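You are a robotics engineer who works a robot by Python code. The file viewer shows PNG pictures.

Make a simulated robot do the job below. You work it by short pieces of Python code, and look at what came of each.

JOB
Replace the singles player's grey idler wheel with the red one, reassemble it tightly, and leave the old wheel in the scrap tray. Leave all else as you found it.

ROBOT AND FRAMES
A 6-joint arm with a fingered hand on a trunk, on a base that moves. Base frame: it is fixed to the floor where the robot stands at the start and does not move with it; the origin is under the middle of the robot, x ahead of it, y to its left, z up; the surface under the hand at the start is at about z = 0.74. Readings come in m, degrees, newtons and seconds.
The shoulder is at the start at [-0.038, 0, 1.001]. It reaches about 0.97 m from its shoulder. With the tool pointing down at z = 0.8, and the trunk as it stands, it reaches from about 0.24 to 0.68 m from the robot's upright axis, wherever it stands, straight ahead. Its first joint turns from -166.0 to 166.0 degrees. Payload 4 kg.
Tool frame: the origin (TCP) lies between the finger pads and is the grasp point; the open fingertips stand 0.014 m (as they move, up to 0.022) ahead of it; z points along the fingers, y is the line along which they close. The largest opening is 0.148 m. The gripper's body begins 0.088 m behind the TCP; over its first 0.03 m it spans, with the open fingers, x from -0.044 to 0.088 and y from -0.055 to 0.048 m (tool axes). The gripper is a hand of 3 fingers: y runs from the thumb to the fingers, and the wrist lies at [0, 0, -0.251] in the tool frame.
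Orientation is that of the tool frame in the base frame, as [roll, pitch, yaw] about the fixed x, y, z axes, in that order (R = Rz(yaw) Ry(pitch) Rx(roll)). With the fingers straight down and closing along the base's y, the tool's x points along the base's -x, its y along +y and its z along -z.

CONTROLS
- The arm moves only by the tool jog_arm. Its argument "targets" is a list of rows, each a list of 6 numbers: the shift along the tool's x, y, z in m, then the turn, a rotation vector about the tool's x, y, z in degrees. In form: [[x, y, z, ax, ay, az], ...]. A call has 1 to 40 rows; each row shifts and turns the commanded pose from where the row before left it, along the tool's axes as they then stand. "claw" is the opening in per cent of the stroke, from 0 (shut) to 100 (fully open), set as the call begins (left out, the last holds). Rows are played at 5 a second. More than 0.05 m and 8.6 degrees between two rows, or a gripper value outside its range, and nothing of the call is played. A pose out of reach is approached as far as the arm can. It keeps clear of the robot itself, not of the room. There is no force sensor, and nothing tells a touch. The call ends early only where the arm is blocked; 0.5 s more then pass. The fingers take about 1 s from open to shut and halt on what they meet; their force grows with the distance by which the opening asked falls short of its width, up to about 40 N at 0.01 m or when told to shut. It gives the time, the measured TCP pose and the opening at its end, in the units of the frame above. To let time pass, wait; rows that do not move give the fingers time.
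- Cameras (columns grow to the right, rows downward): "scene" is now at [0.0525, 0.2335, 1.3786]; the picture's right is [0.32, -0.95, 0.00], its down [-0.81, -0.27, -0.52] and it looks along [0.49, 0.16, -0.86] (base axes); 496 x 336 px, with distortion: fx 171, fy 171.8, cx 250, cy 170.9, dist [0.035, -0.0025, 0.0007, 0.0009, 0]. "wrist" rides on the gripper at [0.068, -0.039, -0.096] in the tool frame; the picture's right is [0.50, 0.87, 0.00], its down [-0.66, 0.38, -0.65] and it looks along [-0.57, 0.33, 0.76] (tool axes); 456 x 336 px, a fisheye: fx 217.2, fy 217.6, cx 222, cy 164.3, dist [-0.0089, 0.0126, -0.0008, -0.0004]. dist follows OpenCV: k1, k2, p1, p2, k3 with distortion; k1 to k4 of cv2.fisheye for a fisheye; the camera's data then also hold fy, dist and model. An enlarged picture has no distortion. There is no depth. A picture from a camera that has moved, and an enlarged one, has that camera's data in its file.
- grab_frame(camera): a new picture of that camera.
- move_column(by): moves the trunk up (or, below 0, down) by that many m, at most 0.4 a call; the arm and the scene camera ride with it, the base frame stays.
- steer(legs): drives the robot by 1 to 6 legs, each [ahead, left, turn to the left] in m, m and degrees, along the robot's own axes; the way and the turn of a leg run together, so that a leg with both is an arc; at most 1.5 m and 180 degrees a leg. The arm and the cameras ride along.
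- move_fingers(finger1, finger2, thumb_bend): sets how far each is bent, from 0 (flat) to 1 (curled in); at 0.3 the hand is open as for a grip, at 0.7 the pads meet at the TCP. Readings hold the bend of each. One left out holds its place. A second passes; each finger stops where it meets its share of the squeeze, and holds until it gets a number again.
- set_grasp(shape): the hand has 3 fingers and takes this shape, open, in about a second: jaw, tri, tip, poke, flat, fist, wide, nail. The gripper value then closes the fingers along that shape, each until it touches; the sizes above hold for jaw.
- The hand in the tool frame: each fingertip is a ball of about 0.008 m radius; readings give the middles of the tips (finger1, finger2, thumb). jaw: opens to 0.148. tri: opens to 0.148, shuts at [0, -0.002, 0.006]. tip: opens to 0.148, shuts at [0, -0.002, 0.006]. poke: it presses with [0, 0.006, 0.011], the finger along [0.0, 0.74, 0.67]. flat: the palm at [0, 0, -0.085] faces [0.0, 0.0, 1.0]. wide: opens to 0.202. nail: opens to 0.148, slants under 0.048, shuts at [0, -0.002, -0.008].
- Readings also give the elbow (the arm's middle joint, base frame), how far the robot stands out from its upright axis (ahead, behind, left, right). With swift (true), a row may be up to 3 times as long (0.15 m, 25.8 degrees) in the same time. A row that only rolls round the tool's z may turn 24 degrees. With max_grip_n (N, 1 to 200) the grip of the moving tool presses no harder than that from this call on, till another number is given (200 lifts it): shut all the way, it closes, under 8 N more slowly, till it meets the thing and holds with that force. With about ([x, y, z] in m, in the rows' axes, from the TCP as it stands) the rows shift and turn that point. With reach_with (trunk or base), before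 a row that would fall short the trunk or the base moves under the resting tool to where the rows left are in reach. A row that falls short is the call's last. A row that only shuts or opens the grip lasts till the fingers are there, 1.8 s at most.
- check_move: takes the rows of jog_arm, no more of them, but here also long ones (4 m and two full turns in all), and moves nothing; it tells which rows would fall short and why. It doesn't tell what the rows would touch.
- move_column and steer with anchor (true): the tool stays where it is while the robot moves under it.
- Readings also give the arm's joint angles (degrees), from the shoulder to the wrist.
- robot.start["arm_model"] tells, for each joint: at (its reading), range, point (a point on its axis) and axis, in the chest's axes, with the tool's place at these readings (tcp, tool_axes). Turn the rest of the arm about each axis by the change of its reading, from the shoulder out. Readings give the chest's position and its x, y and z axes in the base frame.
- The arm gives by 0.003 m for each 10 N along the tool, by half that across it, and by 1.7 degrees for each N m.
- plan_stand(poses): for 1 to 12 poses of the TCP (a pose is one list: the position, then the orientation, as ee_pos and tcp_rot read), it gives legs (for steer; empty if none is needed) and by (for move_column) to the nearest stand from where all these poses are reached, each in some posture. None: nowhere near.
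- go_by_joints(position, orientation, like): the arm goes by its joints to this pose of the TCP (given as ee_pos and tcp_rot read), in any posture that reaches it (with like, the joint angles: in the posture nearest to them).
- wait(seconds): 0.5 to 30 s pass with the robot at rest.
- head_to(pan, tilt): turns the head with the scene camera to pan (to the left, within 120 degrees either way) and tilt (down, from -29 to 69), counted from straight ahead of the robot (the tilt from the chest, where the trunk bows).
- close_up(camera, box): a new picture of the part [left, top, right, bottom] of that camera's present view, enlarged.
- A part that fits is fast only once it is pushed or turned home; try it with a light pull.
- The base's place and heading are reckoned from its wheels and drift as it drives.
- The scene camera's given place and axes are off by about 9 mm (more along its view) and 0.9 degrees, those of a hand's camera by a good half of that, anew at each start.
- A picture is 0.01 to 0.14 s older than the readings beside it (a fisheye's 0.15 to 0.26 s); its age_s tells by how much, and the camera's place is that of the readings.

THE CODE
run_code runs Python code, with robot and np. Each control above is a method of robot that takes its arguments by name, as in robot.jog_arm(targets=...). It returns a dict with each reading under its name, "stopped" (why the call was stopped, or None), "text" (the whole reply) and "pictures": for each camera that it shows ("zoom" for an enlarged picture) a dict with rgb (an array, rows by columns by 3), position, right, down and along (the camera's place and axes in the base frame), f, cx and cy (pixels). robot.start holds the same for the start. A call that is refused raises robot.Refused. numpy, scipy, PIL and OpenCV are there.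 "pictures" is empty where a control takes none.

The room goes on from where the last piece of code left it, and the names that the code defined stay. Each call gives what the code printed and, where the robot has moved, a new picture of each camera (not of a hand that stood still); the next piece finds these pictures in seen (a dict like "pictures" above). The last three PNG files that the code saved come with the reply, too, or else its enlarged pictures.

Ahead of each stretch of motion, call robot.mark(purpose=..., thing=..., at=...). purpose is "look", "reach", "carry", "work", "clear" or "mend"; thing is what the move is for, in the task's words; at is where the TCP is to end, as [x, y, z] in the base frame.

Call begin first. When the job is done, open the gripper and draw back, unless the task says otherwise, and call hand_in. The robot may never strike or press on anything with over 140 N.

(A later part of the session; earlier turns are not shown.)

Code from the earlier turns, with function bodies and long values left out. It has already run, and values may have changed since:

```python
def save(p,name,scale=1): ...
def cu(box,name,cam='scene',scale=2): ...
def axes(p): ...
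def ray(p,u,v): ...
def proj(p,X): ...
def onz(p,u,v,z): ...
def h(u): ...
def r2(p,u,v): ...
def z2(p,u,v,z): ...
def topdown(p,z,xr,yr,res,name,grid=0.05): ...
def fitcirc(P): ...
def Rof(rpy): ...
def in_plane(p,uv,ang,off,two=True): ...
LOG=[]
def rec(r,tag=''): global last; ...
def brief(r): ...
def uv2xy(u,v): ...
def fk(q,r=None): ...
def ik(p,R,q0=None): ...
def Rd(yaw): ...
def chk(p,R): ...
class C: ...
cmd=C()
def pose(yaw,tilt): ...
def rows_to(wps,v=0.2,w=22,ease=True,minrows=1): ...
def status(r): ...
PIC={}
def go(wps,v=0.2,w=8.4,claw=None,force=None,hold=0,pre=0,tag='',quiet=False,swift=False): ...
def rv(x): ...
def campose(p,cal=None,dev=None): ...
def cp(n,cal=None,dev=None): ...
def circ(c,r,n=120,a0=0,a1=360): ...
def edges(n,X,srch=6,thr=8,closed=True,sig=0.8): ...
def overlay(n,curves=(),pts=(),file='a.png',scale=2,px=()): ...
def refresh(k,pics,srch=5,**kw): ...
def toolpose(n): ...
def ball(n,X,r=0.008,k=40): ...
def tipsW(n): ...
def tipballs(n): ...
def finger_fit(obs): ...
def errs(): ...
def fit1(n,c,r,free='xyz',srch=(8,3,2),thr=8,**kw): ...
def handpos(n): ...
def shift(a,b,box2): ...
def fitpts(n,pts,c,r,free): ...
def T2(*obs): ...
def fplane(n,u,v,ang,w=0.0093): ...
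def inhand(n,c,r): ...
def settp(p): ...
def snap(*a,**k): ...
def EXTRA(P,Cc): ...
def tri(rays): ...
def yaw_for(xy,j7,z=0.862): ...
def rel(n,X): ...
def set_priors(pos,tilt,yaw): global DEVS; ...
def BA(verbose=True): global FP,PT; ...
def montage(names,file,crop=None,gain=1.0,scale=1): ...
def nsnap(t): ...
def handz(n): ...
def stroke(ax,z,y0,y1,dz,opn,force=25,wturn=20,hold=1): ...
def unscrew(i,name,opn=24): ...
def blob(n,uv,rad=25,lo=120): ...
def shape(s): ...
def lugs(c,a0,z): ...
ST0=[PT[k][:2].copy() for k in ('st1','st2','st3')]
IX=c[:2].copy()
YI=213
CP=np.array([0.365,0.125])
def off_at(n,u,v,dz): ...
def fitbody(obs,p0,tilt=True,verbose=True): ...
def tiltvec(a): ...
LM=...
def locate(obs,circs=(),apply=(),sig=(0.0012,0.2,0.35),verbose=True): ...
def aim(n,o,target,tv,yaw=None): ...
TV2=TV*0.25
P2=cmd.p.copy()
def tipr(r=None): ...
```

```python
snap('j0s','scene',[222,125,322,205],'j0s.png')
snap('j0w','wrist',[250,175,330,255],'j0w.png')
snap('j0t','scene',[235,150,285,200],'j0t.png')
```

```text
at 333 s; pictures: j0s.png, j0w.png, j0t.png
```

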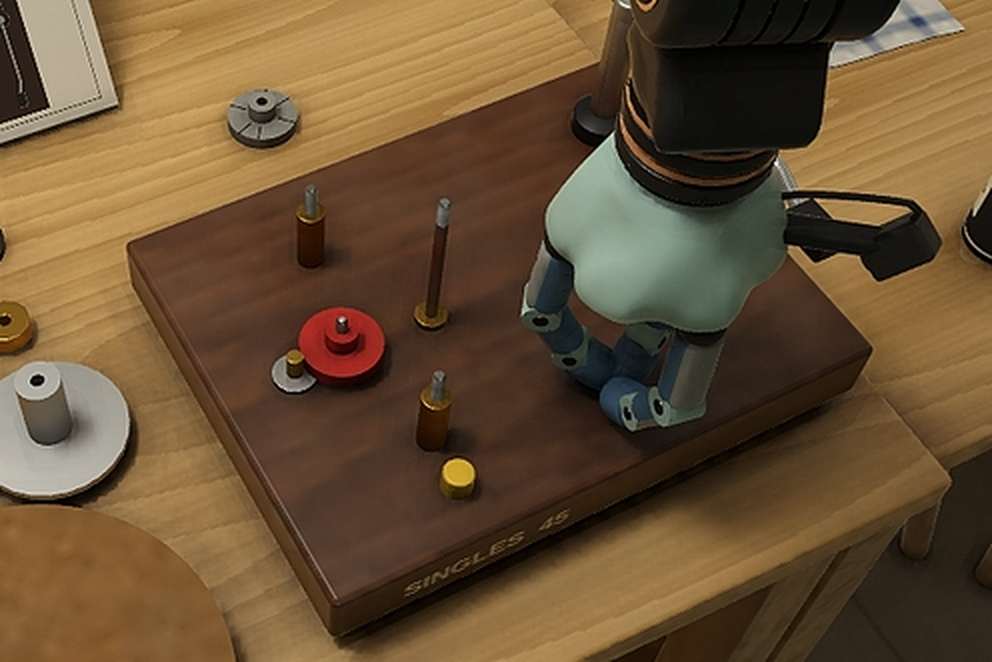

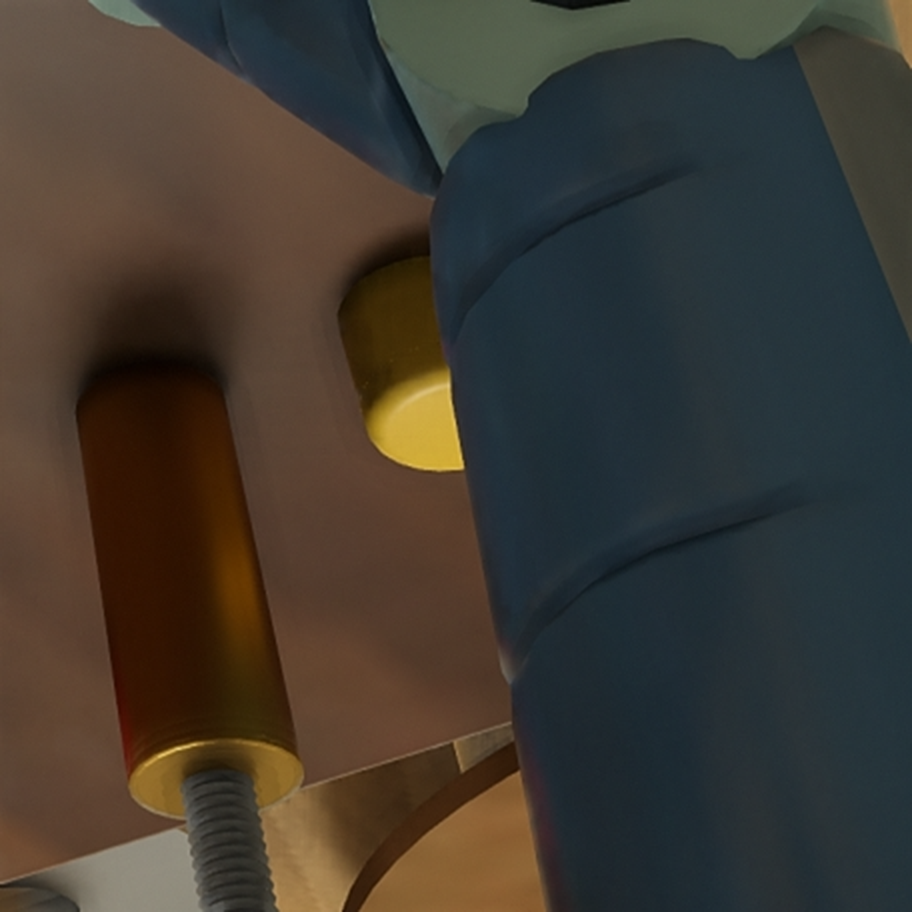

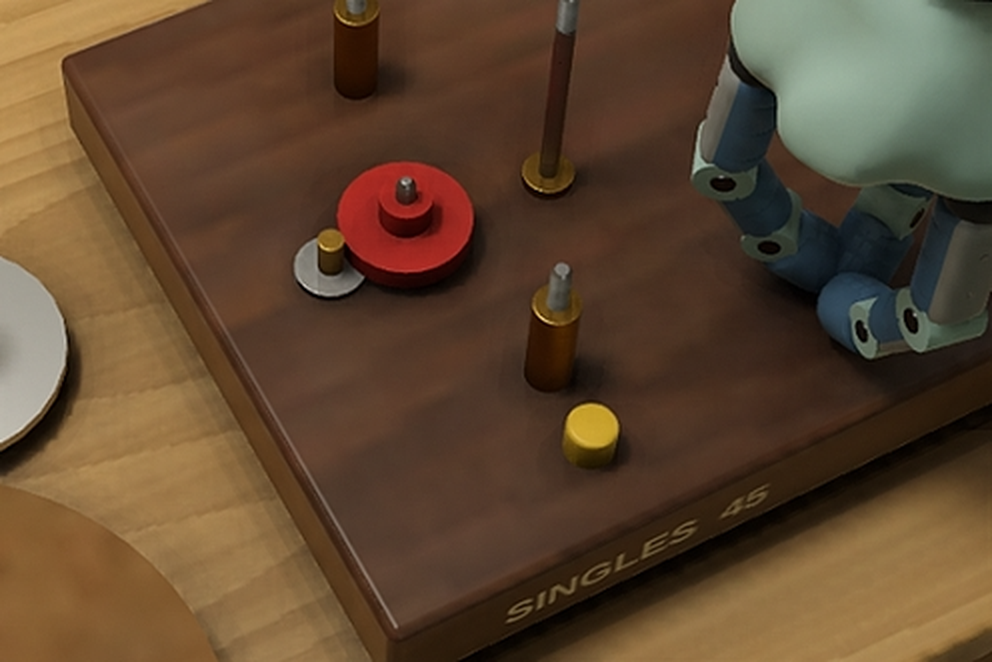

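```python
for i,(tag,r) in enumerate(LOG[-32:]):
    print(len(LOG)-32+i,tag,r['time'],r['ee_pos'],'cmd',r.get('cmd',[None])[0],r['gripper_width'],r['bend'],np.array(r['fingertips']).round(4).tolist())
snap('j0u','scene',[256,173,272,189],'j0u.png')
print([k for k in PIC.keys()][-60:])
```

```text
124  280.8 [0.4257, 0.2362, 0.8653] cmd [0.4246 0.2397 0.866 ] 0.0303 [0.62, 0.62, 0.62] [[0.0188, 0.0113, 0.0056], [-0.019, 0.0103, 0.006], [-0.0001, -0.023, 0.0057]]
125  282.3 [0.424, 0.2405, 0.8417] cmd [0.4236 0.2425 0.842 ] 0.0303 [0.62, 0.62, 0.62] [[0.0188, 0.0113, 0.0056], [-0.019, 0.0103, 0.006], [-0.0001, -0.023, 0.0057]]
126  282.8 [0.4248, 0.2392, 0.8401] cmd [0.4231 0.2422 0.84  ] 0.0303 [0.62, 0.62, 0.62] [[0.0188, 0.0113, 0.0056], [-0.019, 0.0103, 0.006], [-0.0001, -0.023, 0.0057]]
127  285.1 [0.4249, 0.2406, 0.8431] cmd [0.4231 0.2422 0.84  ] 0.0115 [0.69, 0.7, 0.67] [[0.0092, 0.0071, 0.0035], [-0.008, 0.0055, 0.0036], [0.0002, -0.0119, 0.0053]]
128  287.4 [0.4245, 0.2414, 0.8467] cmd [0.4231 0.2422 0.846 ] 0.0118 [0.69, 0.7, 0.67] [[0.009, 0.0061, 0.0041], [-0.0089, 0.0043, 0.0044], [-0.0002, -0.0126, 0.0051]]
129  290.8 [0.3661, 0.1245, 0.8289] cmd [0.365 0.125 0.829] 0.0115 [0.69, 0.7, 0.67] [[0.0097, 0.0053, 0.0041], [-0.0089, 0.0043, 0.0044], [-0.0002, -0.0126, 0.0051]]
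130  291.9 [0.3664, 0.1242, 0.8201] cmd [0.365 0.125 0.819] 0.0115 [0.69, 0.7, 0.67] [[0.0097, 0.0053, 0.0041], [-0.0089, 0.0043, 0.0044], [-0.0002, -0.0126, 0.0051]]
131  293.3 [0.3664, 0.1241, 0.8202] cmd [0.365 0.125 0.819] 0.0289 [0.63, 0.63, 0.62] [[0.0179, 0.0106, 0.0063], [-0.0193, 0.0112, 0.0062], [0.0002, -0.0217, 0.0066]]
132  294.2 [0.3665, 0.1251, 0.8609] cmd [0.365 0.125 0.86 ] 0.0289 [0.63, 0.63, 0.62] [[0.0179, 0.0106, 0.0063], [-0.0193, 0.0112, 0.0062], [0.0002, -0.0217, 0.0066]]
133  297.0 [0.4257, 0.2396, 0.8482] cmd [0.4236 0.2417 0.848 ] 0.0304 [0.63, 0.62, 0.62] [[0.0179, 0.0106, 0.0063], [-0.02, 0.0108, 0.0058], [-0.0002, -0.0231, 0.0058]]
134  297.9 [0.4245, 0.2401, 0.8304] cmd [0.4236 0.2417 0.8305] 0.0304 [0.63, 0.62, 0.62] [[0.0179, 0.0106, 0.0063], [-0.02, 0.0108, 0.0058], [-0.0002, -0.0231, 0.0058]]
135  299.1 [0.4252, 0.2399, 0.8315] cmd [0.4236 0.2417 0.8305] 0.0186 [0.63, 0.63, 0.66] [[0.0186, 0.0096, 0.0064], [-0.0176, 0.01, 0.0058], [-0.0005, -0.0126, 0.0045]]
136  301.2 [0.4261, 0.2398, 0.8656] cmd [0.4236 0.2417 0.866 ] 0.0 [0.69, 0.69, 0.7] [[0.008, 0.0052, 0.0071], [-0.0068, 0.004, 0.0072], [-0.0001, -0.0063, 0.0065]]
137  303.5 [0.423, 0.2402, 0.832] cmd [0.4231 0.2417 0.8322] 0.0223 [0.64, 0.64, 0.64] [[0.0156, 0.0084, 0.0064], [-0.0159, 0.0098, 0.0056], [0.0, -0.0196, 0.0062]]
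138  304.5 [0.4235, 0.2405, 0.8318] cmd [0.4231 0.2417 0.8322] 0.0116 [0.68, 0.67, 0.67] [[0.0112, 0.0072, 0.0046], [-0.0111, 0.0064, 0.0052], [0.0002, -0.0132, 0.0056]]
139  306.0 [0.4256, 0.2401, 0.8673] cmd [0.4231 0.2417 0.866 ] 0.0111 [0.68, 0.67, 0.67] [[0.0112, 0.0072, 0.0046], [-0.0111, 0.0064, 0.0052], [0.0002, -0.0132, 0.0056]]
140  309.8 [0.6275, 0.2247, 0.7831] cmd [0.625  0.228  0.7825] 0.011 [0.68, 0.67, 0.67] [[0.0112, 0.0072, 0.0046], [-0.0113, 0.0061, 0.0058], [0.0002, -0.0132, 0.0056]]
141  311.3 [0.6275, 0.2246, 0.7829] cmd [0.625  0.228  0.7825] 0.0227 [0.65, 0.65, 0.63] [[0.0159, 0.0091, 0.0056], [-0.0155, 0.0093, 0.0063], [0.0002, -0.0199, 0.0057]]
142  312.2 [0.6266, 0.2259, 0.8115] cmd [0.625 0.228 0.812] 0.0235 [0.64, 0.64, 0.64] [[0.0159, 0.0091, 0.0056], [-0.0159, 0.0091, 0.0055], [0.0003, -0.0188, 0.006]]
143  313.8 [0.6249, 0.3102, 0.8023] cmd [0.6231 0.3104 0.803 ] 0.0231 [0.64, 0.64, 0.64] [[0.0159, 0.0091, 0.0056], [-0.0159, 0.0091, 0.0055], [0.0003, -0.0188, 0.006]]
144  315.1 [0.6201, 0.3104, 0.7825] cmd [0.6183 0.3106 0.7833] 0.0231 [0.64, 0.64, 0.64] [[0.0159, 0.0091, 0.0056], [-0.0159, 0.0091, 0.0055], [0.0003, -0.0188, 0.006]]
145  315.4 [0.6201, 0.3104, 0.7826] cmd [0.6183 0.3106 0.7828] 0.0231 [0.64, 0.64, 0.64] [[0.0159, 0.0091, 0.0056], [-0.0159, 0.0091, 0.0055], [0.0003, -0.0188, 0.006]]
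146  317.0 [0.6201, 0.3104, 0.7827] cmd [0.6183 0.3106 0.7828] 0.0118 [0.67, 0.68, 0.67] [[0.0119, 0.0072, 0.0051], [-0.0115, 0.0055, 0.0052], [0.0004, -0.0122, 0.0053]]
147  318.3 [0.6138, 0.3072, 0.8207] cmd [0.612 0.308 0.82 ] 0.012 [0.67, 0.68, 0.67] [[0.0119, 0.0072, 0.0051], [-0.0115, 0.0055, 0.0052], [0.0004, -0.0122, 0.0053]]
148  321.6 [0.4258, 0.2396, 0.8657] cmd [0.4244 0.2409 0.8635] 0.0117 [0.67, 0.67, 0.67] [[0.0115, 0.0064, 0.0061], [-0.0108, 0.0072, 0.0053], [0.0004, -0.0118, 0.0048]]
149  323.3 [0.4254, 0.2376, 0.8488] cmd [0.4248 0.2402 0.8482] 0.0118 [0.67, 0.67, 0.67] [[0.0123, 0.0069, 0.0047], [-0.0118, 0.0071, 0.0055], [0.0004, -0.0118, 0.0048]]
150  324.8 [0.4257, 0.2389, 0.8328] cmd [0.4246 0.2406 0.8298] 0.0128 [0.67, 0.68, 0.67] [[0.0123, 0.0069, 0.0047], [-0.0111, 0.0062, 0.0048], [0.0004, -0.0118, 0.0048]]
151  326.3 [0.4256, 0.2396, 0.8311] cmd [0.4246 0.2406 0.8298] 0.0274 [0.62, 0.62, 0.63] [[0.0201, 0.0117, 0.006], [-0.0208, 0.0106, 0.0058], [-0.0002, -0.0203, 0.0062]]
152  327.4 [0.4267, 0.2398, 0.8707] cmd [0.4246 0.2406 0.87  ] 0.0269 [0.63, 0.62, 0.63] [[0.0186, 0.0113, 0.0058], [-0.0195, 0.0107, 0.0064], [-0.0002, -0.0203, 0.0062]]
153  330.2 [0.3647, 0.1248, 0.836] cmd [0.365 0.125 0.836] 0.0228 [0.64, 0.64, 0.64] [[0.0172, 0.0098, 0.0059], [-0.0173, 0.0102, 0.006], [-0.0006, -0.0201, 0.0063]]
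154  331.2 [0.3681, 0.1211, 0.8237] cmd [0.3668 0.1226 0.821 ] 0.0228 [0.64, 0.64, 0.64] [[0.0172, 0.0098, 0.0059], [-0.0173, 0.0102, 0.006], [-0.0006, -0.0201, 0.0063]]
155  332.7 [0.3679, 0.1212, 0.8238] cmd [0.3668 0.1226 0.821 ] 0.0089 [0.72, 0.72, 0.69] [[0.0043, 0.0062, 0.002], [-0.0088, -0.0019, 0.0018], [-0.0002, -0.0031, 0.0011]]
['q3s', 'q4', 'q5', 'q5m', 'd0s', 'd1', 'd1m', 'd1s', 'd1z', 'd1y', 'd2z', 'd3z', 'd4z', 'd4s', 'd5z', 'd5s', 'd6z', 'd7z', 'e0z', 'e0s', 'e0', 'e1z', 'e1s', 'e2z', 'e2s', 'e3z', 'e3s', 'e4z', 'e4s', 'e4p', 'e5z', 'e6z', 'e6s', 'f0z', 'f1z', 'f2z', 'f2s', 'f1s', 'f3z', 'f4z', 'g0z', 'g0s', 'g1z', 'g2z', 'g3z', 'h0z', 'h0s', 'h0w', 'h1z', 'h1s', 'h2z', 'h3z', 'i0z', 'h4s', 'i1z', 'i2z', 'j0s', 'j0w', 'j0t', 'j0u']
at 333 s; pictures: j0u.png
```

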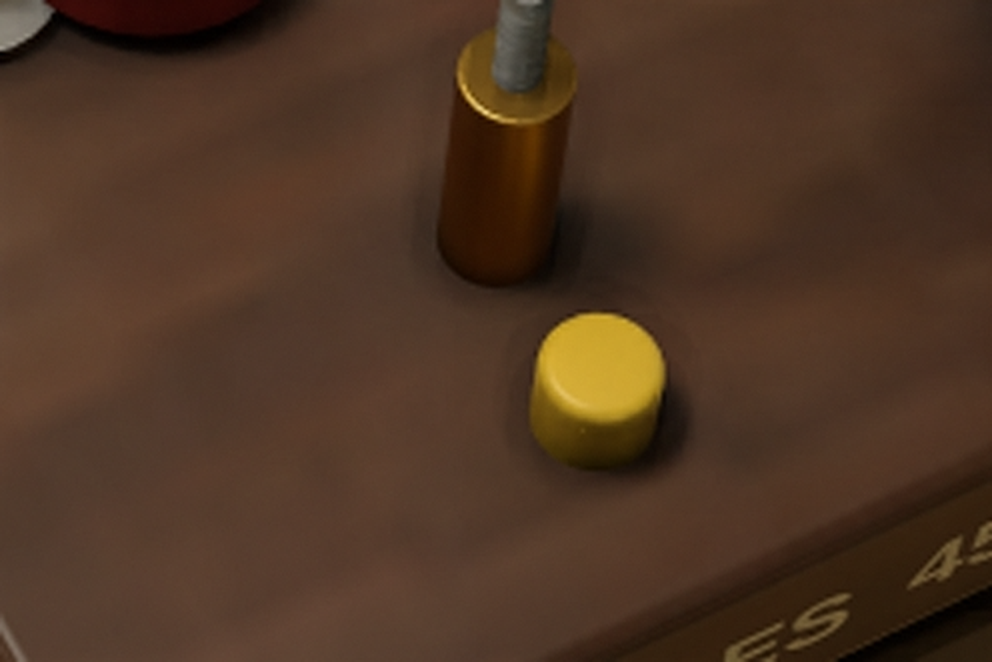

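```python
q=cp('j0u')
print('post top',fitpts('j0u',[(457,75),(465,102),(490,120),(520,124),(550,116),(572,95),(577,72)],[*ST0[0],0.8423],0.0071,'xyr'))
print('post base',fitpts('j0u',[(437,245),(447,268),(470,283),(497,287),(525,282),(548,265)],[*ST0[0],0.806],0.0071,'xy'))
print('clip base',fitpts('j0u',[(531,420),(540,446),(565,463),(595,468),(625,462),(648,445),(658,420)],[0.34,0.21,0.806],0.0075,'xyr'))
print('clip base',fitpts('j0u',[(531,420),(540,446),(565,463),(595,468),(625,462),(648,445),(658,420)],[0.34,0.21,0.806],0.0075,'xy'))
for z in (0.817,0.818,0.819,0.820):
    print('clip top',fitpts('j0u',[(537,360),(548,334),(572,317),(600,312),(630,318),(655,338),(666,368)],[0.34,0.21,z],0.0075,'xyr'))
print('wrist', fitpts('j0w',[(339,310),(350,285),(380,266),(420,257)],[0.34,0.21,0.806],0.0075,'xy'), fitpts('j0w',[(78,400),(95,375),(130,363),(170,361),(205,368),(222,390)],[*ST0[0],0.806],0.0071,'xy'))
```

```text
post top (array([0.3672, 0.2126, 0.8423, 0.007 ]), array([-0.2 ,  0.18,  0.15, -0.1 , -0.14, -0.01,  0.11]))
post base (array([0.367 , 0.2126, 0.806 , 0.0071]), array([ 0.02,  0.2 ,  0.02, -0.22, -0.05,  0.25]))
clip base (array([0.3407, 0.209 , 0.806 , 0.0077]), array([-0.23,  0.27,  0.11, -0.13, -0.12,  0.02,  0.08]))
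clip base (array([0.3404, 0.2091, 0.806 , 0.0075]), array([-0.03,  0.33,  0.08, -0.19, -0.15,  0.08,  0.28]))
clip top (array([0.3405, 0.209 , 0.817 , 0.0076]), array([ 0.04, -0.01, -0.06, -0.04,  0.09,  0.03, -0.05]))
clip top (array([0.3399, 0.2092, 0.818 , 0.0076]), array([ 0.04, -0.01, -0.06, -0.04,  0.09,  0.03, -0.05]))
clip top (array([0.3394, 0.2095, 0.819 , 0.0076]), array([ 0.04, -0.01, -0.06, -0.04,  0.09,  0.03, -0.05]))
clip top (array([0.3389, 0.2098, 0.82  , 0.0076]), array([ 0.04, -0.01, -0.06, -0.04,  0.09,  0.03, -0.05]))
wrist (array([0.3406, 0.212 , 0.806 , 0.0075]), array([-0.2 ,  0.18,  0.12, -0.18])) (array([0.3675, 0.2156, 0.806 , 0.0071]), array([-0.14,  0.26, -0.09, -0.21,  0.2 , -0.07]))
at 333 s; pictures: none, as the robot has not moved
```

```python
CP=np.array([0.3405,0.209])
robot.mark(purpose='mend',thing='yellow clip (slipped out of the fingers)',at=[0.3405,0.209,0.8195])
go([((0.3668,0.1226,0.835),213),((0.355,0.135,0.878),214),((0.3395,0.2095,0.878),216),((0.3395,0.2100,0.850),216),((0.3395,0.2100,0.838),216)],v=[0.08,0.15,0.15,0.08,0.04],claw=16,hold=3)
snap('j1z','wrist',[175,90,265,180],'j1z.png'); snap('j1s','scene',[240,150,290,200],'j1s.png')
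```

```text
t335.5 cmd [0.3395 0.21   0.838 ] yaw 216.0 err mm [ 1.2 -1.6 -0.2] deg [-0.1 -0.1 -0.2] w 0.0245 J7 -121.6 chest [-0.0659, 0.1771, 1.0065]
at 336 s; pictures: scene, wrist, j1z.png, j1s.png
```

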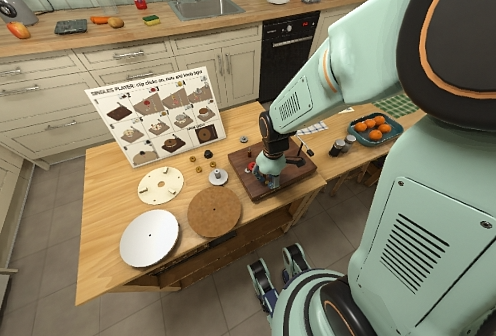

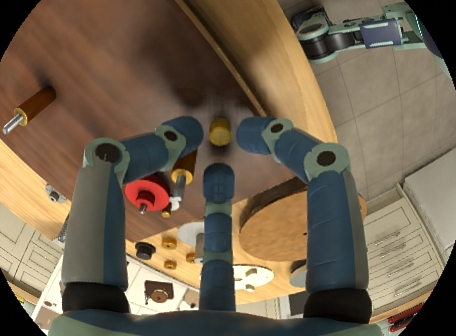

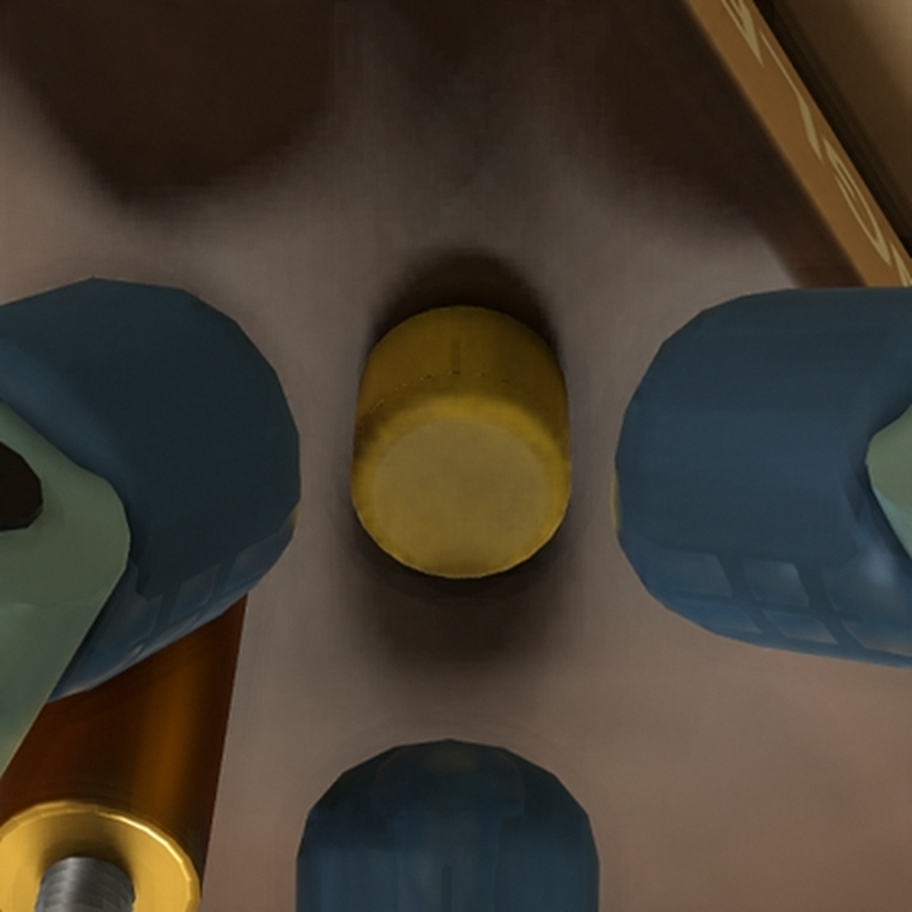

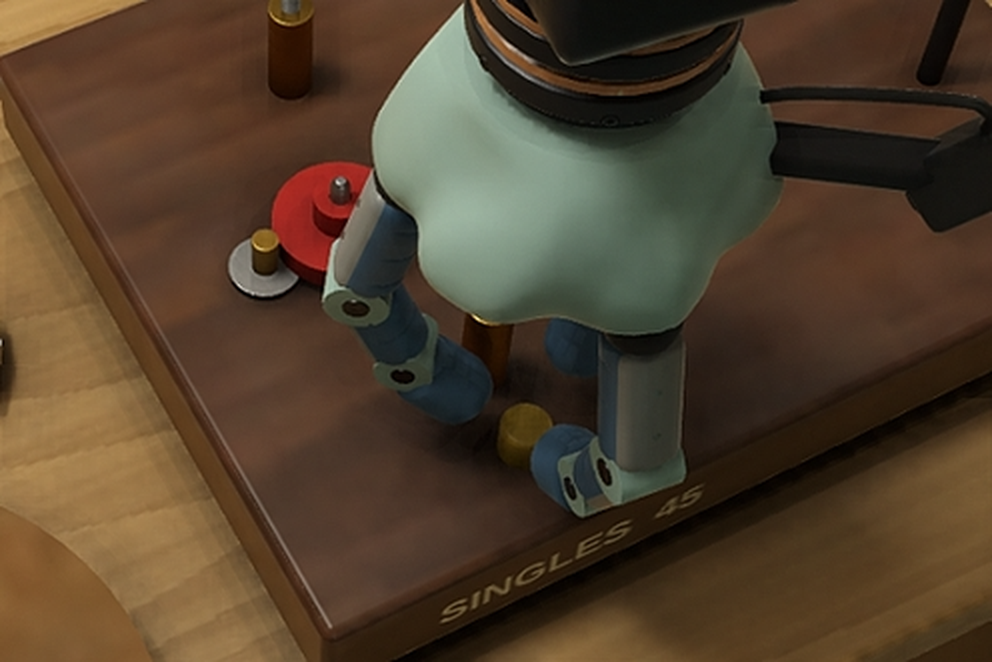

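```python
base=[(362,372),(375,345),(400,322),(430,310),(462,306),(495,310),(525,325),(548,350),(560,378)]
top=[(354,500),(365,530),(390,557),(425,573),(460,578),(495,573),(530,555),(555,528),(568,495)]
print(fitpts('j1z',base,[*CP,0.806],0.0075,'xy'), fitpts('j1z',base,[*CP,0.806],0.0075,'xyz'))
print(fitpts('j1z',top,[*CP,0.8175],0.0074,'xy'))
print(toolpose('j1z')[0])
flat=[(378,495),(395,448),(430,423),(462,417),(495,423),(530,450),(545,495)]
print(fitpts('j1z',flat,[*CP,0.8185],0.006,'xyr'))
```

```text
(array([0.3413, 0.2098, 0.806 , 0.0075]), array([-0.09, -0.02,  0.02, -0.04, -0.02,  0.09,  0.06, -0.06, -0.11])) (array([0.3418, 0.2109, 0.8037, 0.0075]), array([ 0.  ,  0.02,  0.02, -0.06, -0.05,  0.06,  0.06, -0.02, -0.02]))
(array([0.3414, 0.2101, 0.8175, 0.0074]), array([-0.08, -0.01,  0.07,  0.02,  0.02,  0.  , -0.08, -0.07,  0.08]))
[0.3406 0.2082 0.8374]
(array([0.3409, 0.2095, 0.8185, 0.0057]), array([ 0.06, -0.12, -0.01,  0.07,  0.07, -0.08,  0.01]))
at 336 s; pictures: none, as the robot has not moved
```

```python
go([((0.3400,0.2113,0.826),216),((0.3400,0.2113,0.8192),216)],v=[0.04,0.02],hold=2)
snap('j2z','wrist',[175,105,265,195],'j2z.png'); snap('j2s','scene',[252,170,276,194],'j2s.png')
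```

```text
t336.8 cmd [0.34   0.2113 0.8192] yaw 216.0 err mm [ 0.7 -2.2  0. ] deg [-0.1 -0.1 -0.2] w 0.0249 J7 -121.5 chest [-0.0659, 0.1771, 1.0065]
at 337 s; pictures: scene, wrist, j2z.png, j2s.png
```

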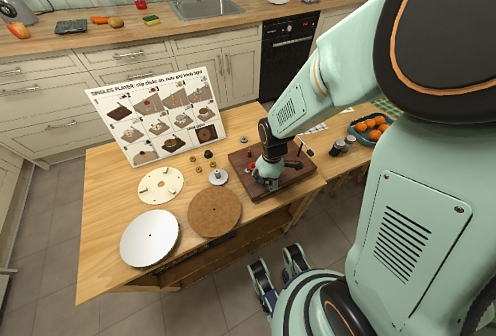

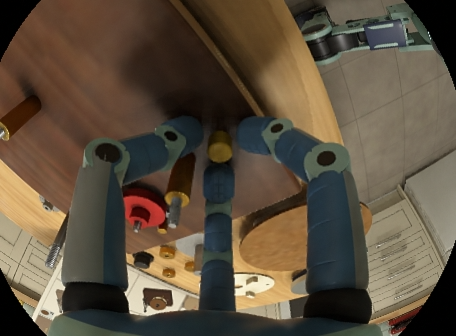

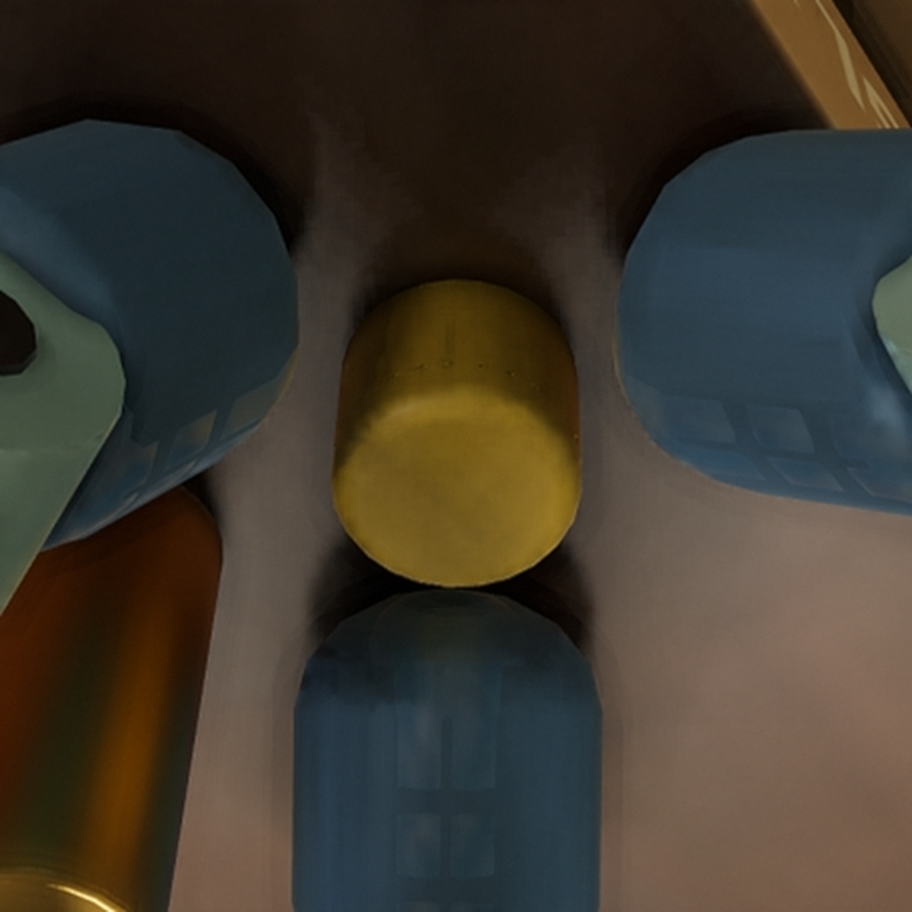

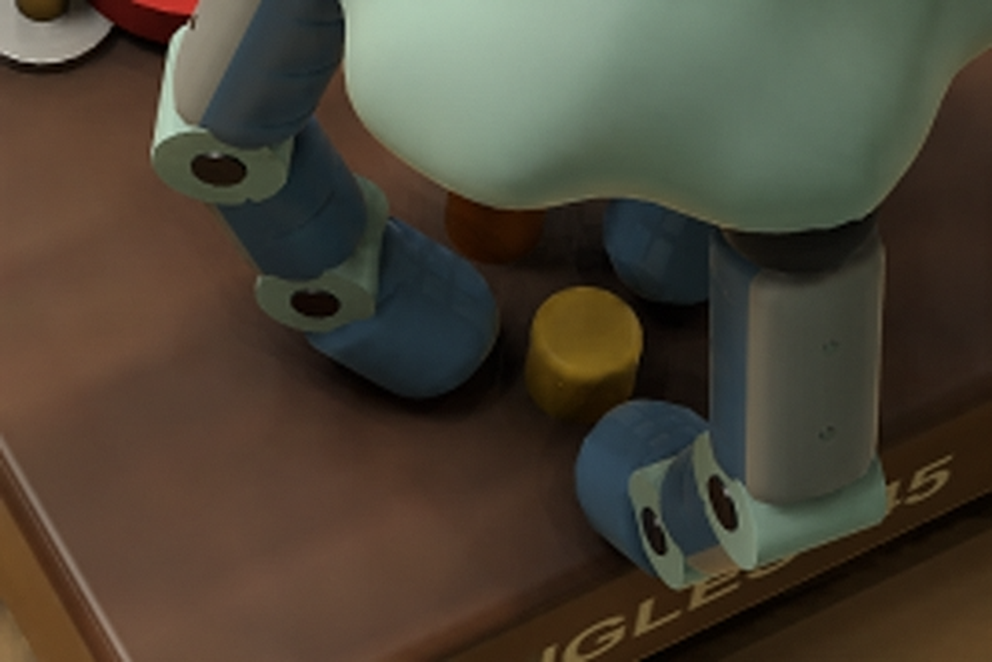

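```python
go([],claw=0,force=10,hold=2)
print(last['fingertips'], np.linalg.norm(np.array(last['fingertips'])[:,:2],axis=1))
snap('j3z','wrist',[175,105,265,195],'j3z.png')
```

```text
t337.9 cmd [0.34   0.2113 0.8192] yaw 216.0 err mm [ 0.7 -2.3 -0.2] deg [-0.1 -0.1 -0.2] w 0.0132 J7 -121.5 chest [-0.0658, 0.177, 1.0065]
[[0.0106, 0.007, 0.0047], [-0.0116, 0.0065, 0.0043], [0.0, -0.0128, 0.0057]] [0.0127 0.0133 0.0128]
at 338 s; pictures: scene, wrist, j3z.png
```

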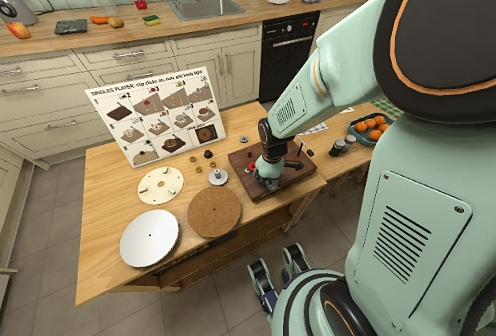

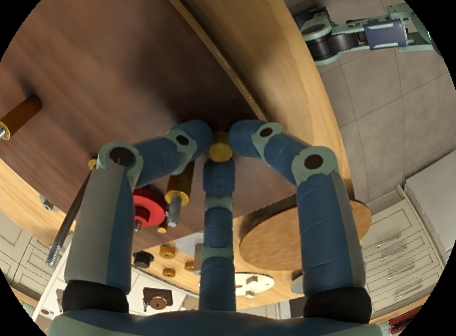

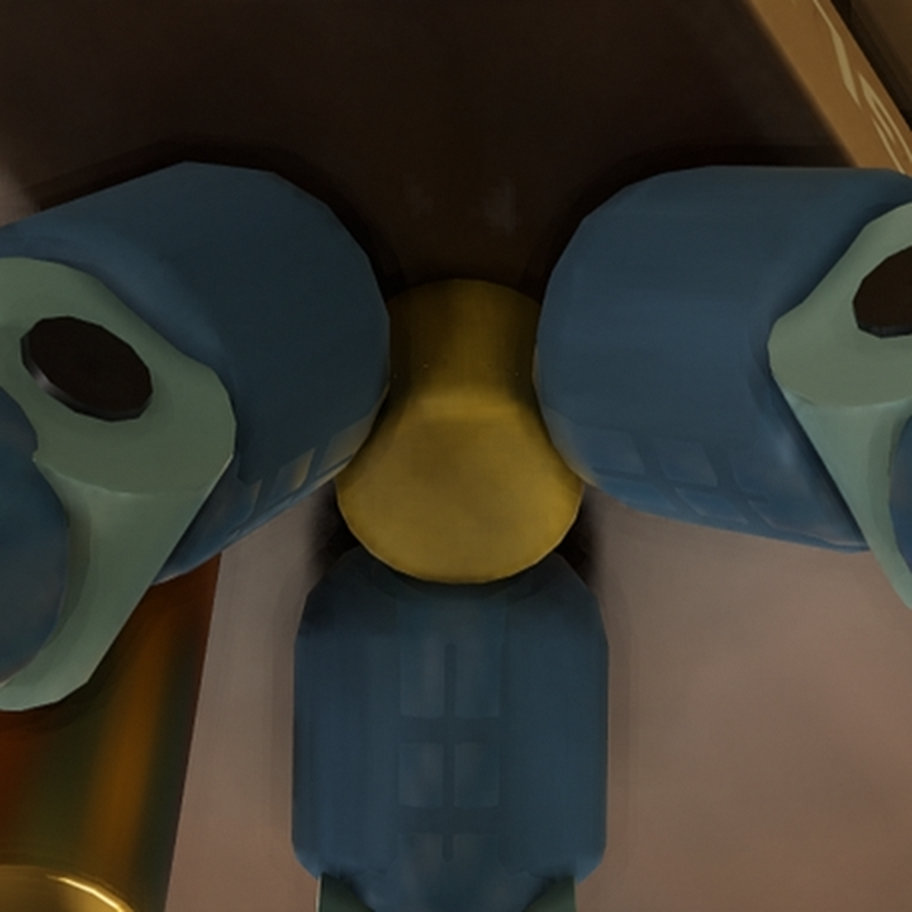

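```python
robot.mark(purpose='carry',thing='yellow clip',at=[0.4246,0.2397,0.840])
go([((0.3400,0.2113,0.832),216),((0.3400,0.2125,0.875),216),((0.365,0.225,0.905),215),((0.4236,0.2417,0.905),214),((0.4236,0.2417,0.868),214),((0.4236,0.2417,0.856),214)],v=[0.05,0.15,0.15,0.15,0.1,0.03],hold=3)
snap('j4z','wrist',[175,90,265,180],'j4z.png'); snap('j4s','scene',[241,152,265,176],'j4s.png'); snap('j4','wrist',[20,0,440,300],'j4.png')
print(last['fingertips'])
```

```text
t341.2 cmd [0.4236 0.2417 0.856 ] yaw 214.0 err mm [ 0.3 -1.5  0.1] deg [-0.1 -0.1  0. ] w 0.0132 J7 -116.0 chest [-0.0659, 0.1771, 1.0065]
[[0.0099, 0.0073, 0.005], [-0.013, 0.006, 0.0051], [0.0, -0.0128, 0.0057]]
at 341 s; pictures: scene, wrist, j4z.png, j4s.png, j4.png
```

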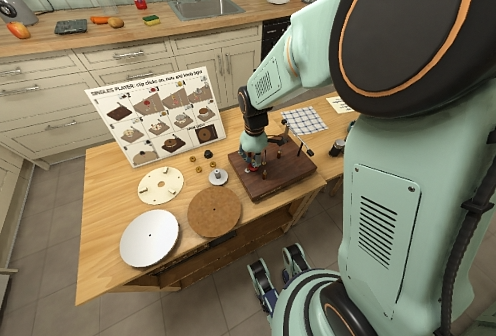

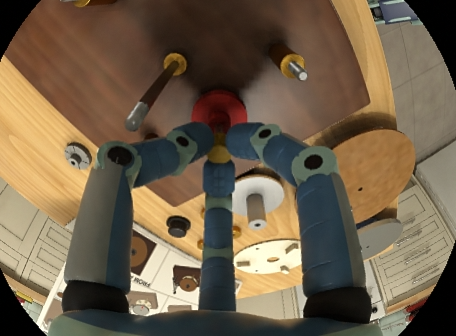

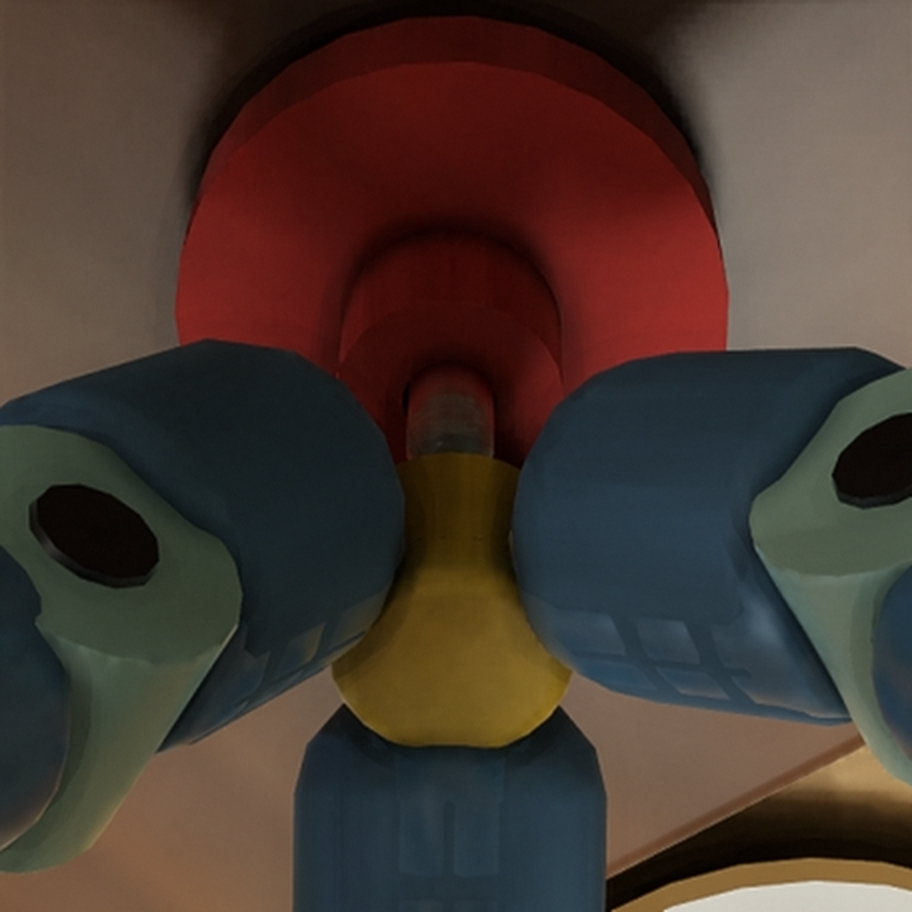

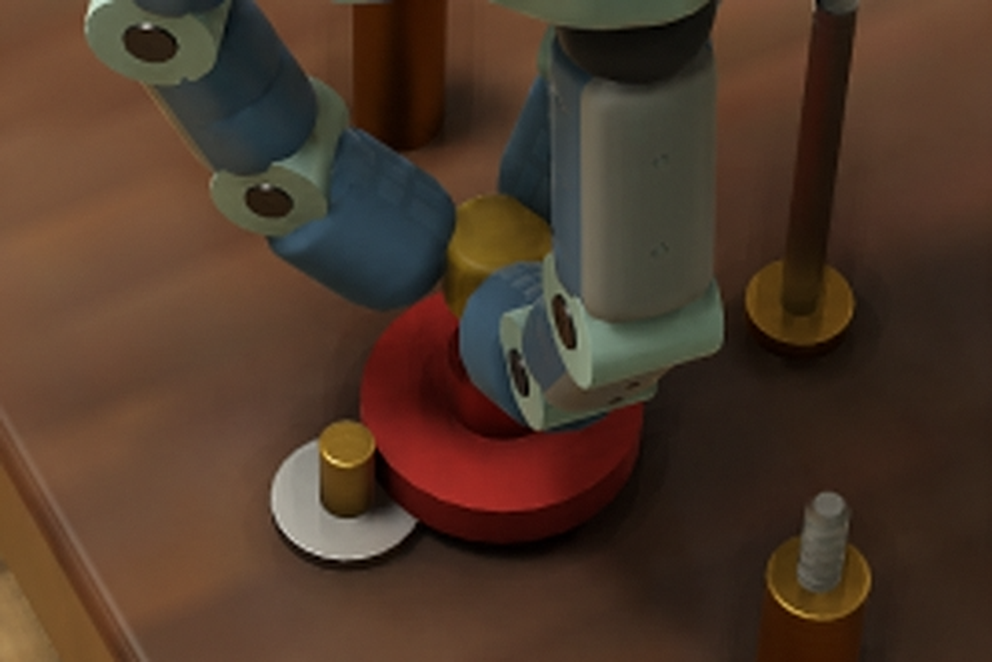

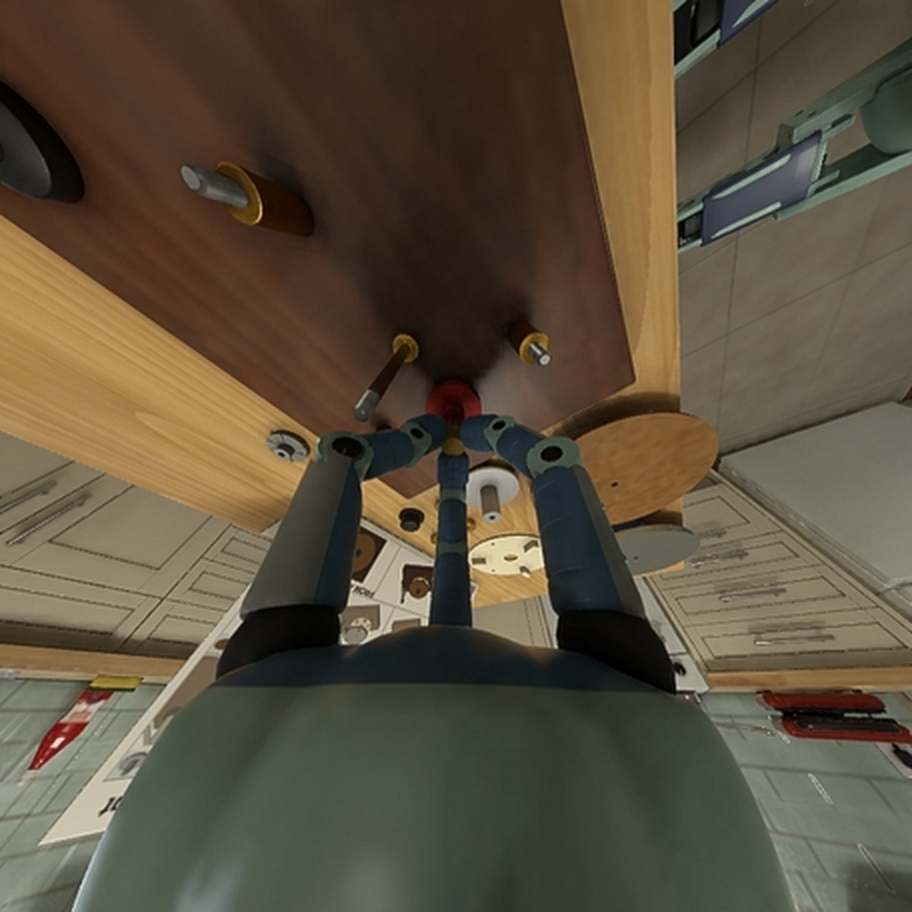

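```python
dv=locate([('j4',LM['spin'],361,411),('j4',LM['st1'],544,359),('j4',LM['st3'],189,175),('j4',LM['spcol'],405,346)],apply=['j4z'])
hub=[(340,372),(352,340),(378,317),(415,305),(455,303),(495,308),(530,325),(553,350),(563,380)]
disc=[(176,300),(185,235),(215,178),(265,122),(330,84),(400,65),(460,61),(530,71),(600,101),(660,148),(705,210),(727,290)]
print('hub top',fitpts('j4z',hub,[*IX,0.8273],0.008,'xyr'))
print('disc top',fitpts('j4z',disc,[*IX,0.8183],0.02,'xyr'))
print('TCP',toolpose('j4z')[0])
cb=[(398,466),(420,456),(450,452),(480,455),(505,462),(520,469)]
ct=[(332,675),(345,703),(375,731),(410,744),(450,747),(490,745),(530,731),(557,706),(571,677)]
o,a=fitbody([('j4z',0.0075,0.0,cb),('j4z',0.0074,0.0113,ct)],toolpose('j4z')[0]-[0,0,0.013],tilt=False); print(o,a)
for dz in (0.0115,0.0125,0.0135):
    p=toolpose('j4z')[0]
    print(dz,fitpts('j4z',cb,p-[0,0,dz],0.0075,'xy')[0],fitpts('j4z',ct,p-[0,0,dz-0.0113],0.0074,'xy')[0])
# same for the grip picture
cb3=[(388,297),(420,283),(460,279),(500,284),(540,302)]
ct3=[(337,490),(348,525),(378,560),(420,579),(460,583),(500,578),(540,560),(570,527),(582,490)]
p=toolpose('j3z')[0]; print('j3',p)
for dz in (0.0115,0.0125,0.0135):
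    print(dz,fitpts('j3z',cb3,p-[0,0,dz],0.0075,'xy')[0][:3]-p,fitpts('j3z',ct3,p-[0,0,dz-0.0113],0.0074,'xy')[0][:3]-p)
```

```text
dev mm [-0.83  1.57  0.71] deg [ 0.35  0.11 -0.21] res 4.7
hub top (array([0.4246, 0.2418, 0.8273, 0.0084]), array([-0.18,  0.19,  0.2 , -0.09, -0.26, -0.03,  0.14,  0.13, -0.11]))
disc top (array([0.4241, 0.2409, 0.8183, 0.0205]), array([-0.07,  0.08, -0.04,  0.06,  0.02, -0.05, -0.02,  0.03, -0.03, -0.04,  0.04,  0.01]))
TCP [0.4236 0.2413 0.8561]
rms mm 0.106 max 0.32 origin rel [  0.4   0.4 -10.6] tilt deg [0. 0.]
[0.424  0.2418 0.8455] [0. 0. 1.]
0.0115 [0.4241 0.2424 0.8446 0.0075] [0.4243 0.2425 0.8559 0.0074]
0.0125 [0.4244 0.243  0.8436 0.0075] [0.4247 0.2432 0.8549 0.0074]
0.0135 [0.4247 0.2435 0.8426 0.0075] [0.4251 0.244  0.8539 0.0074]
j3 [0.3413 0.2092 0.8189]
0.0115 [-0.0003 -0.0001 -0.0115] [-0.0002  0.0002 -0.0002]
0.0125 [-0.0001  0.0005 -0.0125] [ 0.0001  0.0009 -0.0012]
0.0135 [ 0.0002  0.0011 -0.0135] [ 0.0005  0.0017 -0.0022]
at 341 s; pictures: none, as the robot has not moved
```

```python
snap('j4t','scene',[247,155,259,167],'j4t.png')
overlay('j4s',curves=[circ([*IX,0.8183],0.0205),circ([*IX,0.8555],0.0074),circ([*IX,0.844],0.0075)],pts=[LM['motor'],LM['st1'],LM['spcol']],file='a.png')
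```

```text
at 341 s; pictures: j4t.png, a.png
```

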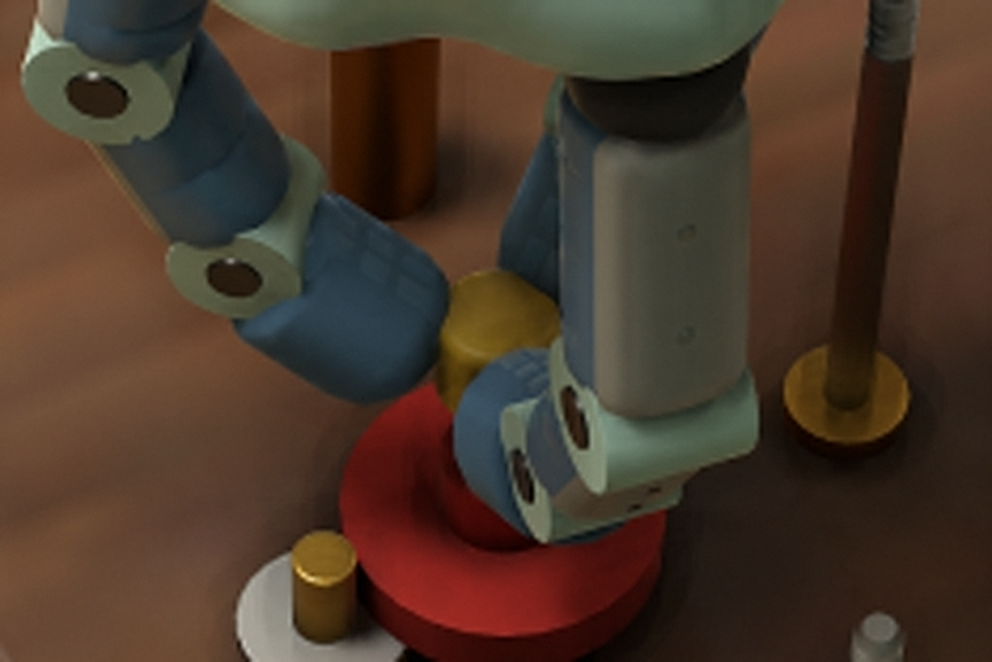

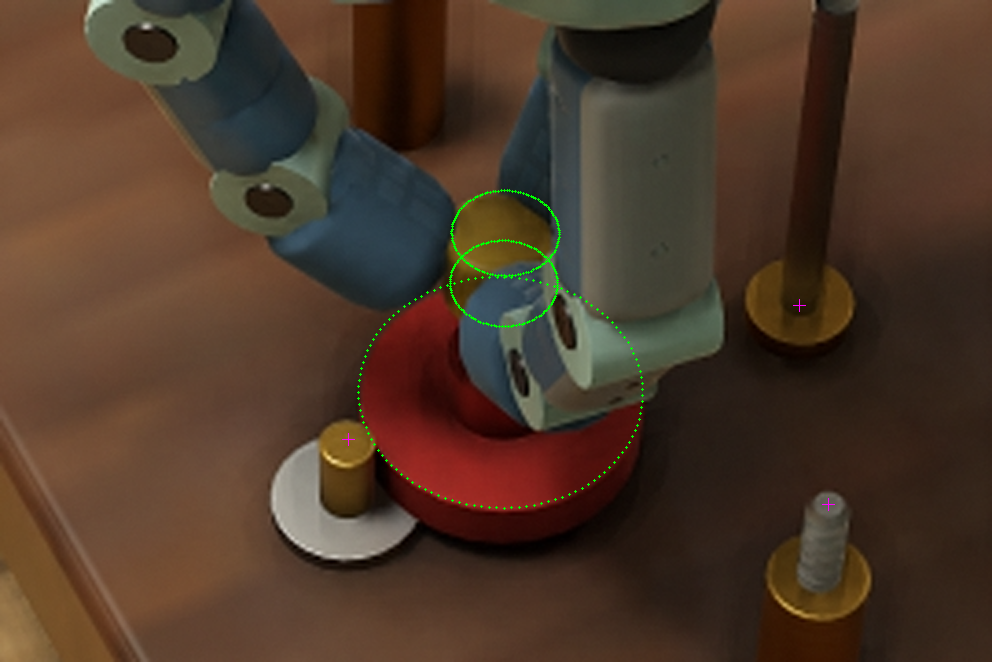

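```python
go([((0.4230,0.2409,0.8485),214)],v=0.015,hold=3)
snap('j5z','wrist',[175,90,265,180],'j5z.png'); snap('j5s','scene',[241,152,265,176])
zz=last['ee_pos'][2]
overlay('j5s',curves=[circ([*IX,0.8183],0.0205),circ([*IX,zz-0.0006],0.0074),circ([*IX,zz-0.012],0.0075)],pts=[LM['motor'],LM['st1'],LM['spcol']],file='a.png')
```

```text
t342.5 cmd [0.423  0.2409 0.8485] yaw 214.0 err mm [ 0.8 -1.5  0.2] deg [-0.1 -0.1  0. ] w 0.0132 J7 -116.2 chest [-0.0659, 0.1771, 1.0065]
at 343 s; pictures: scene, wrist, j5z.png, a.png
```

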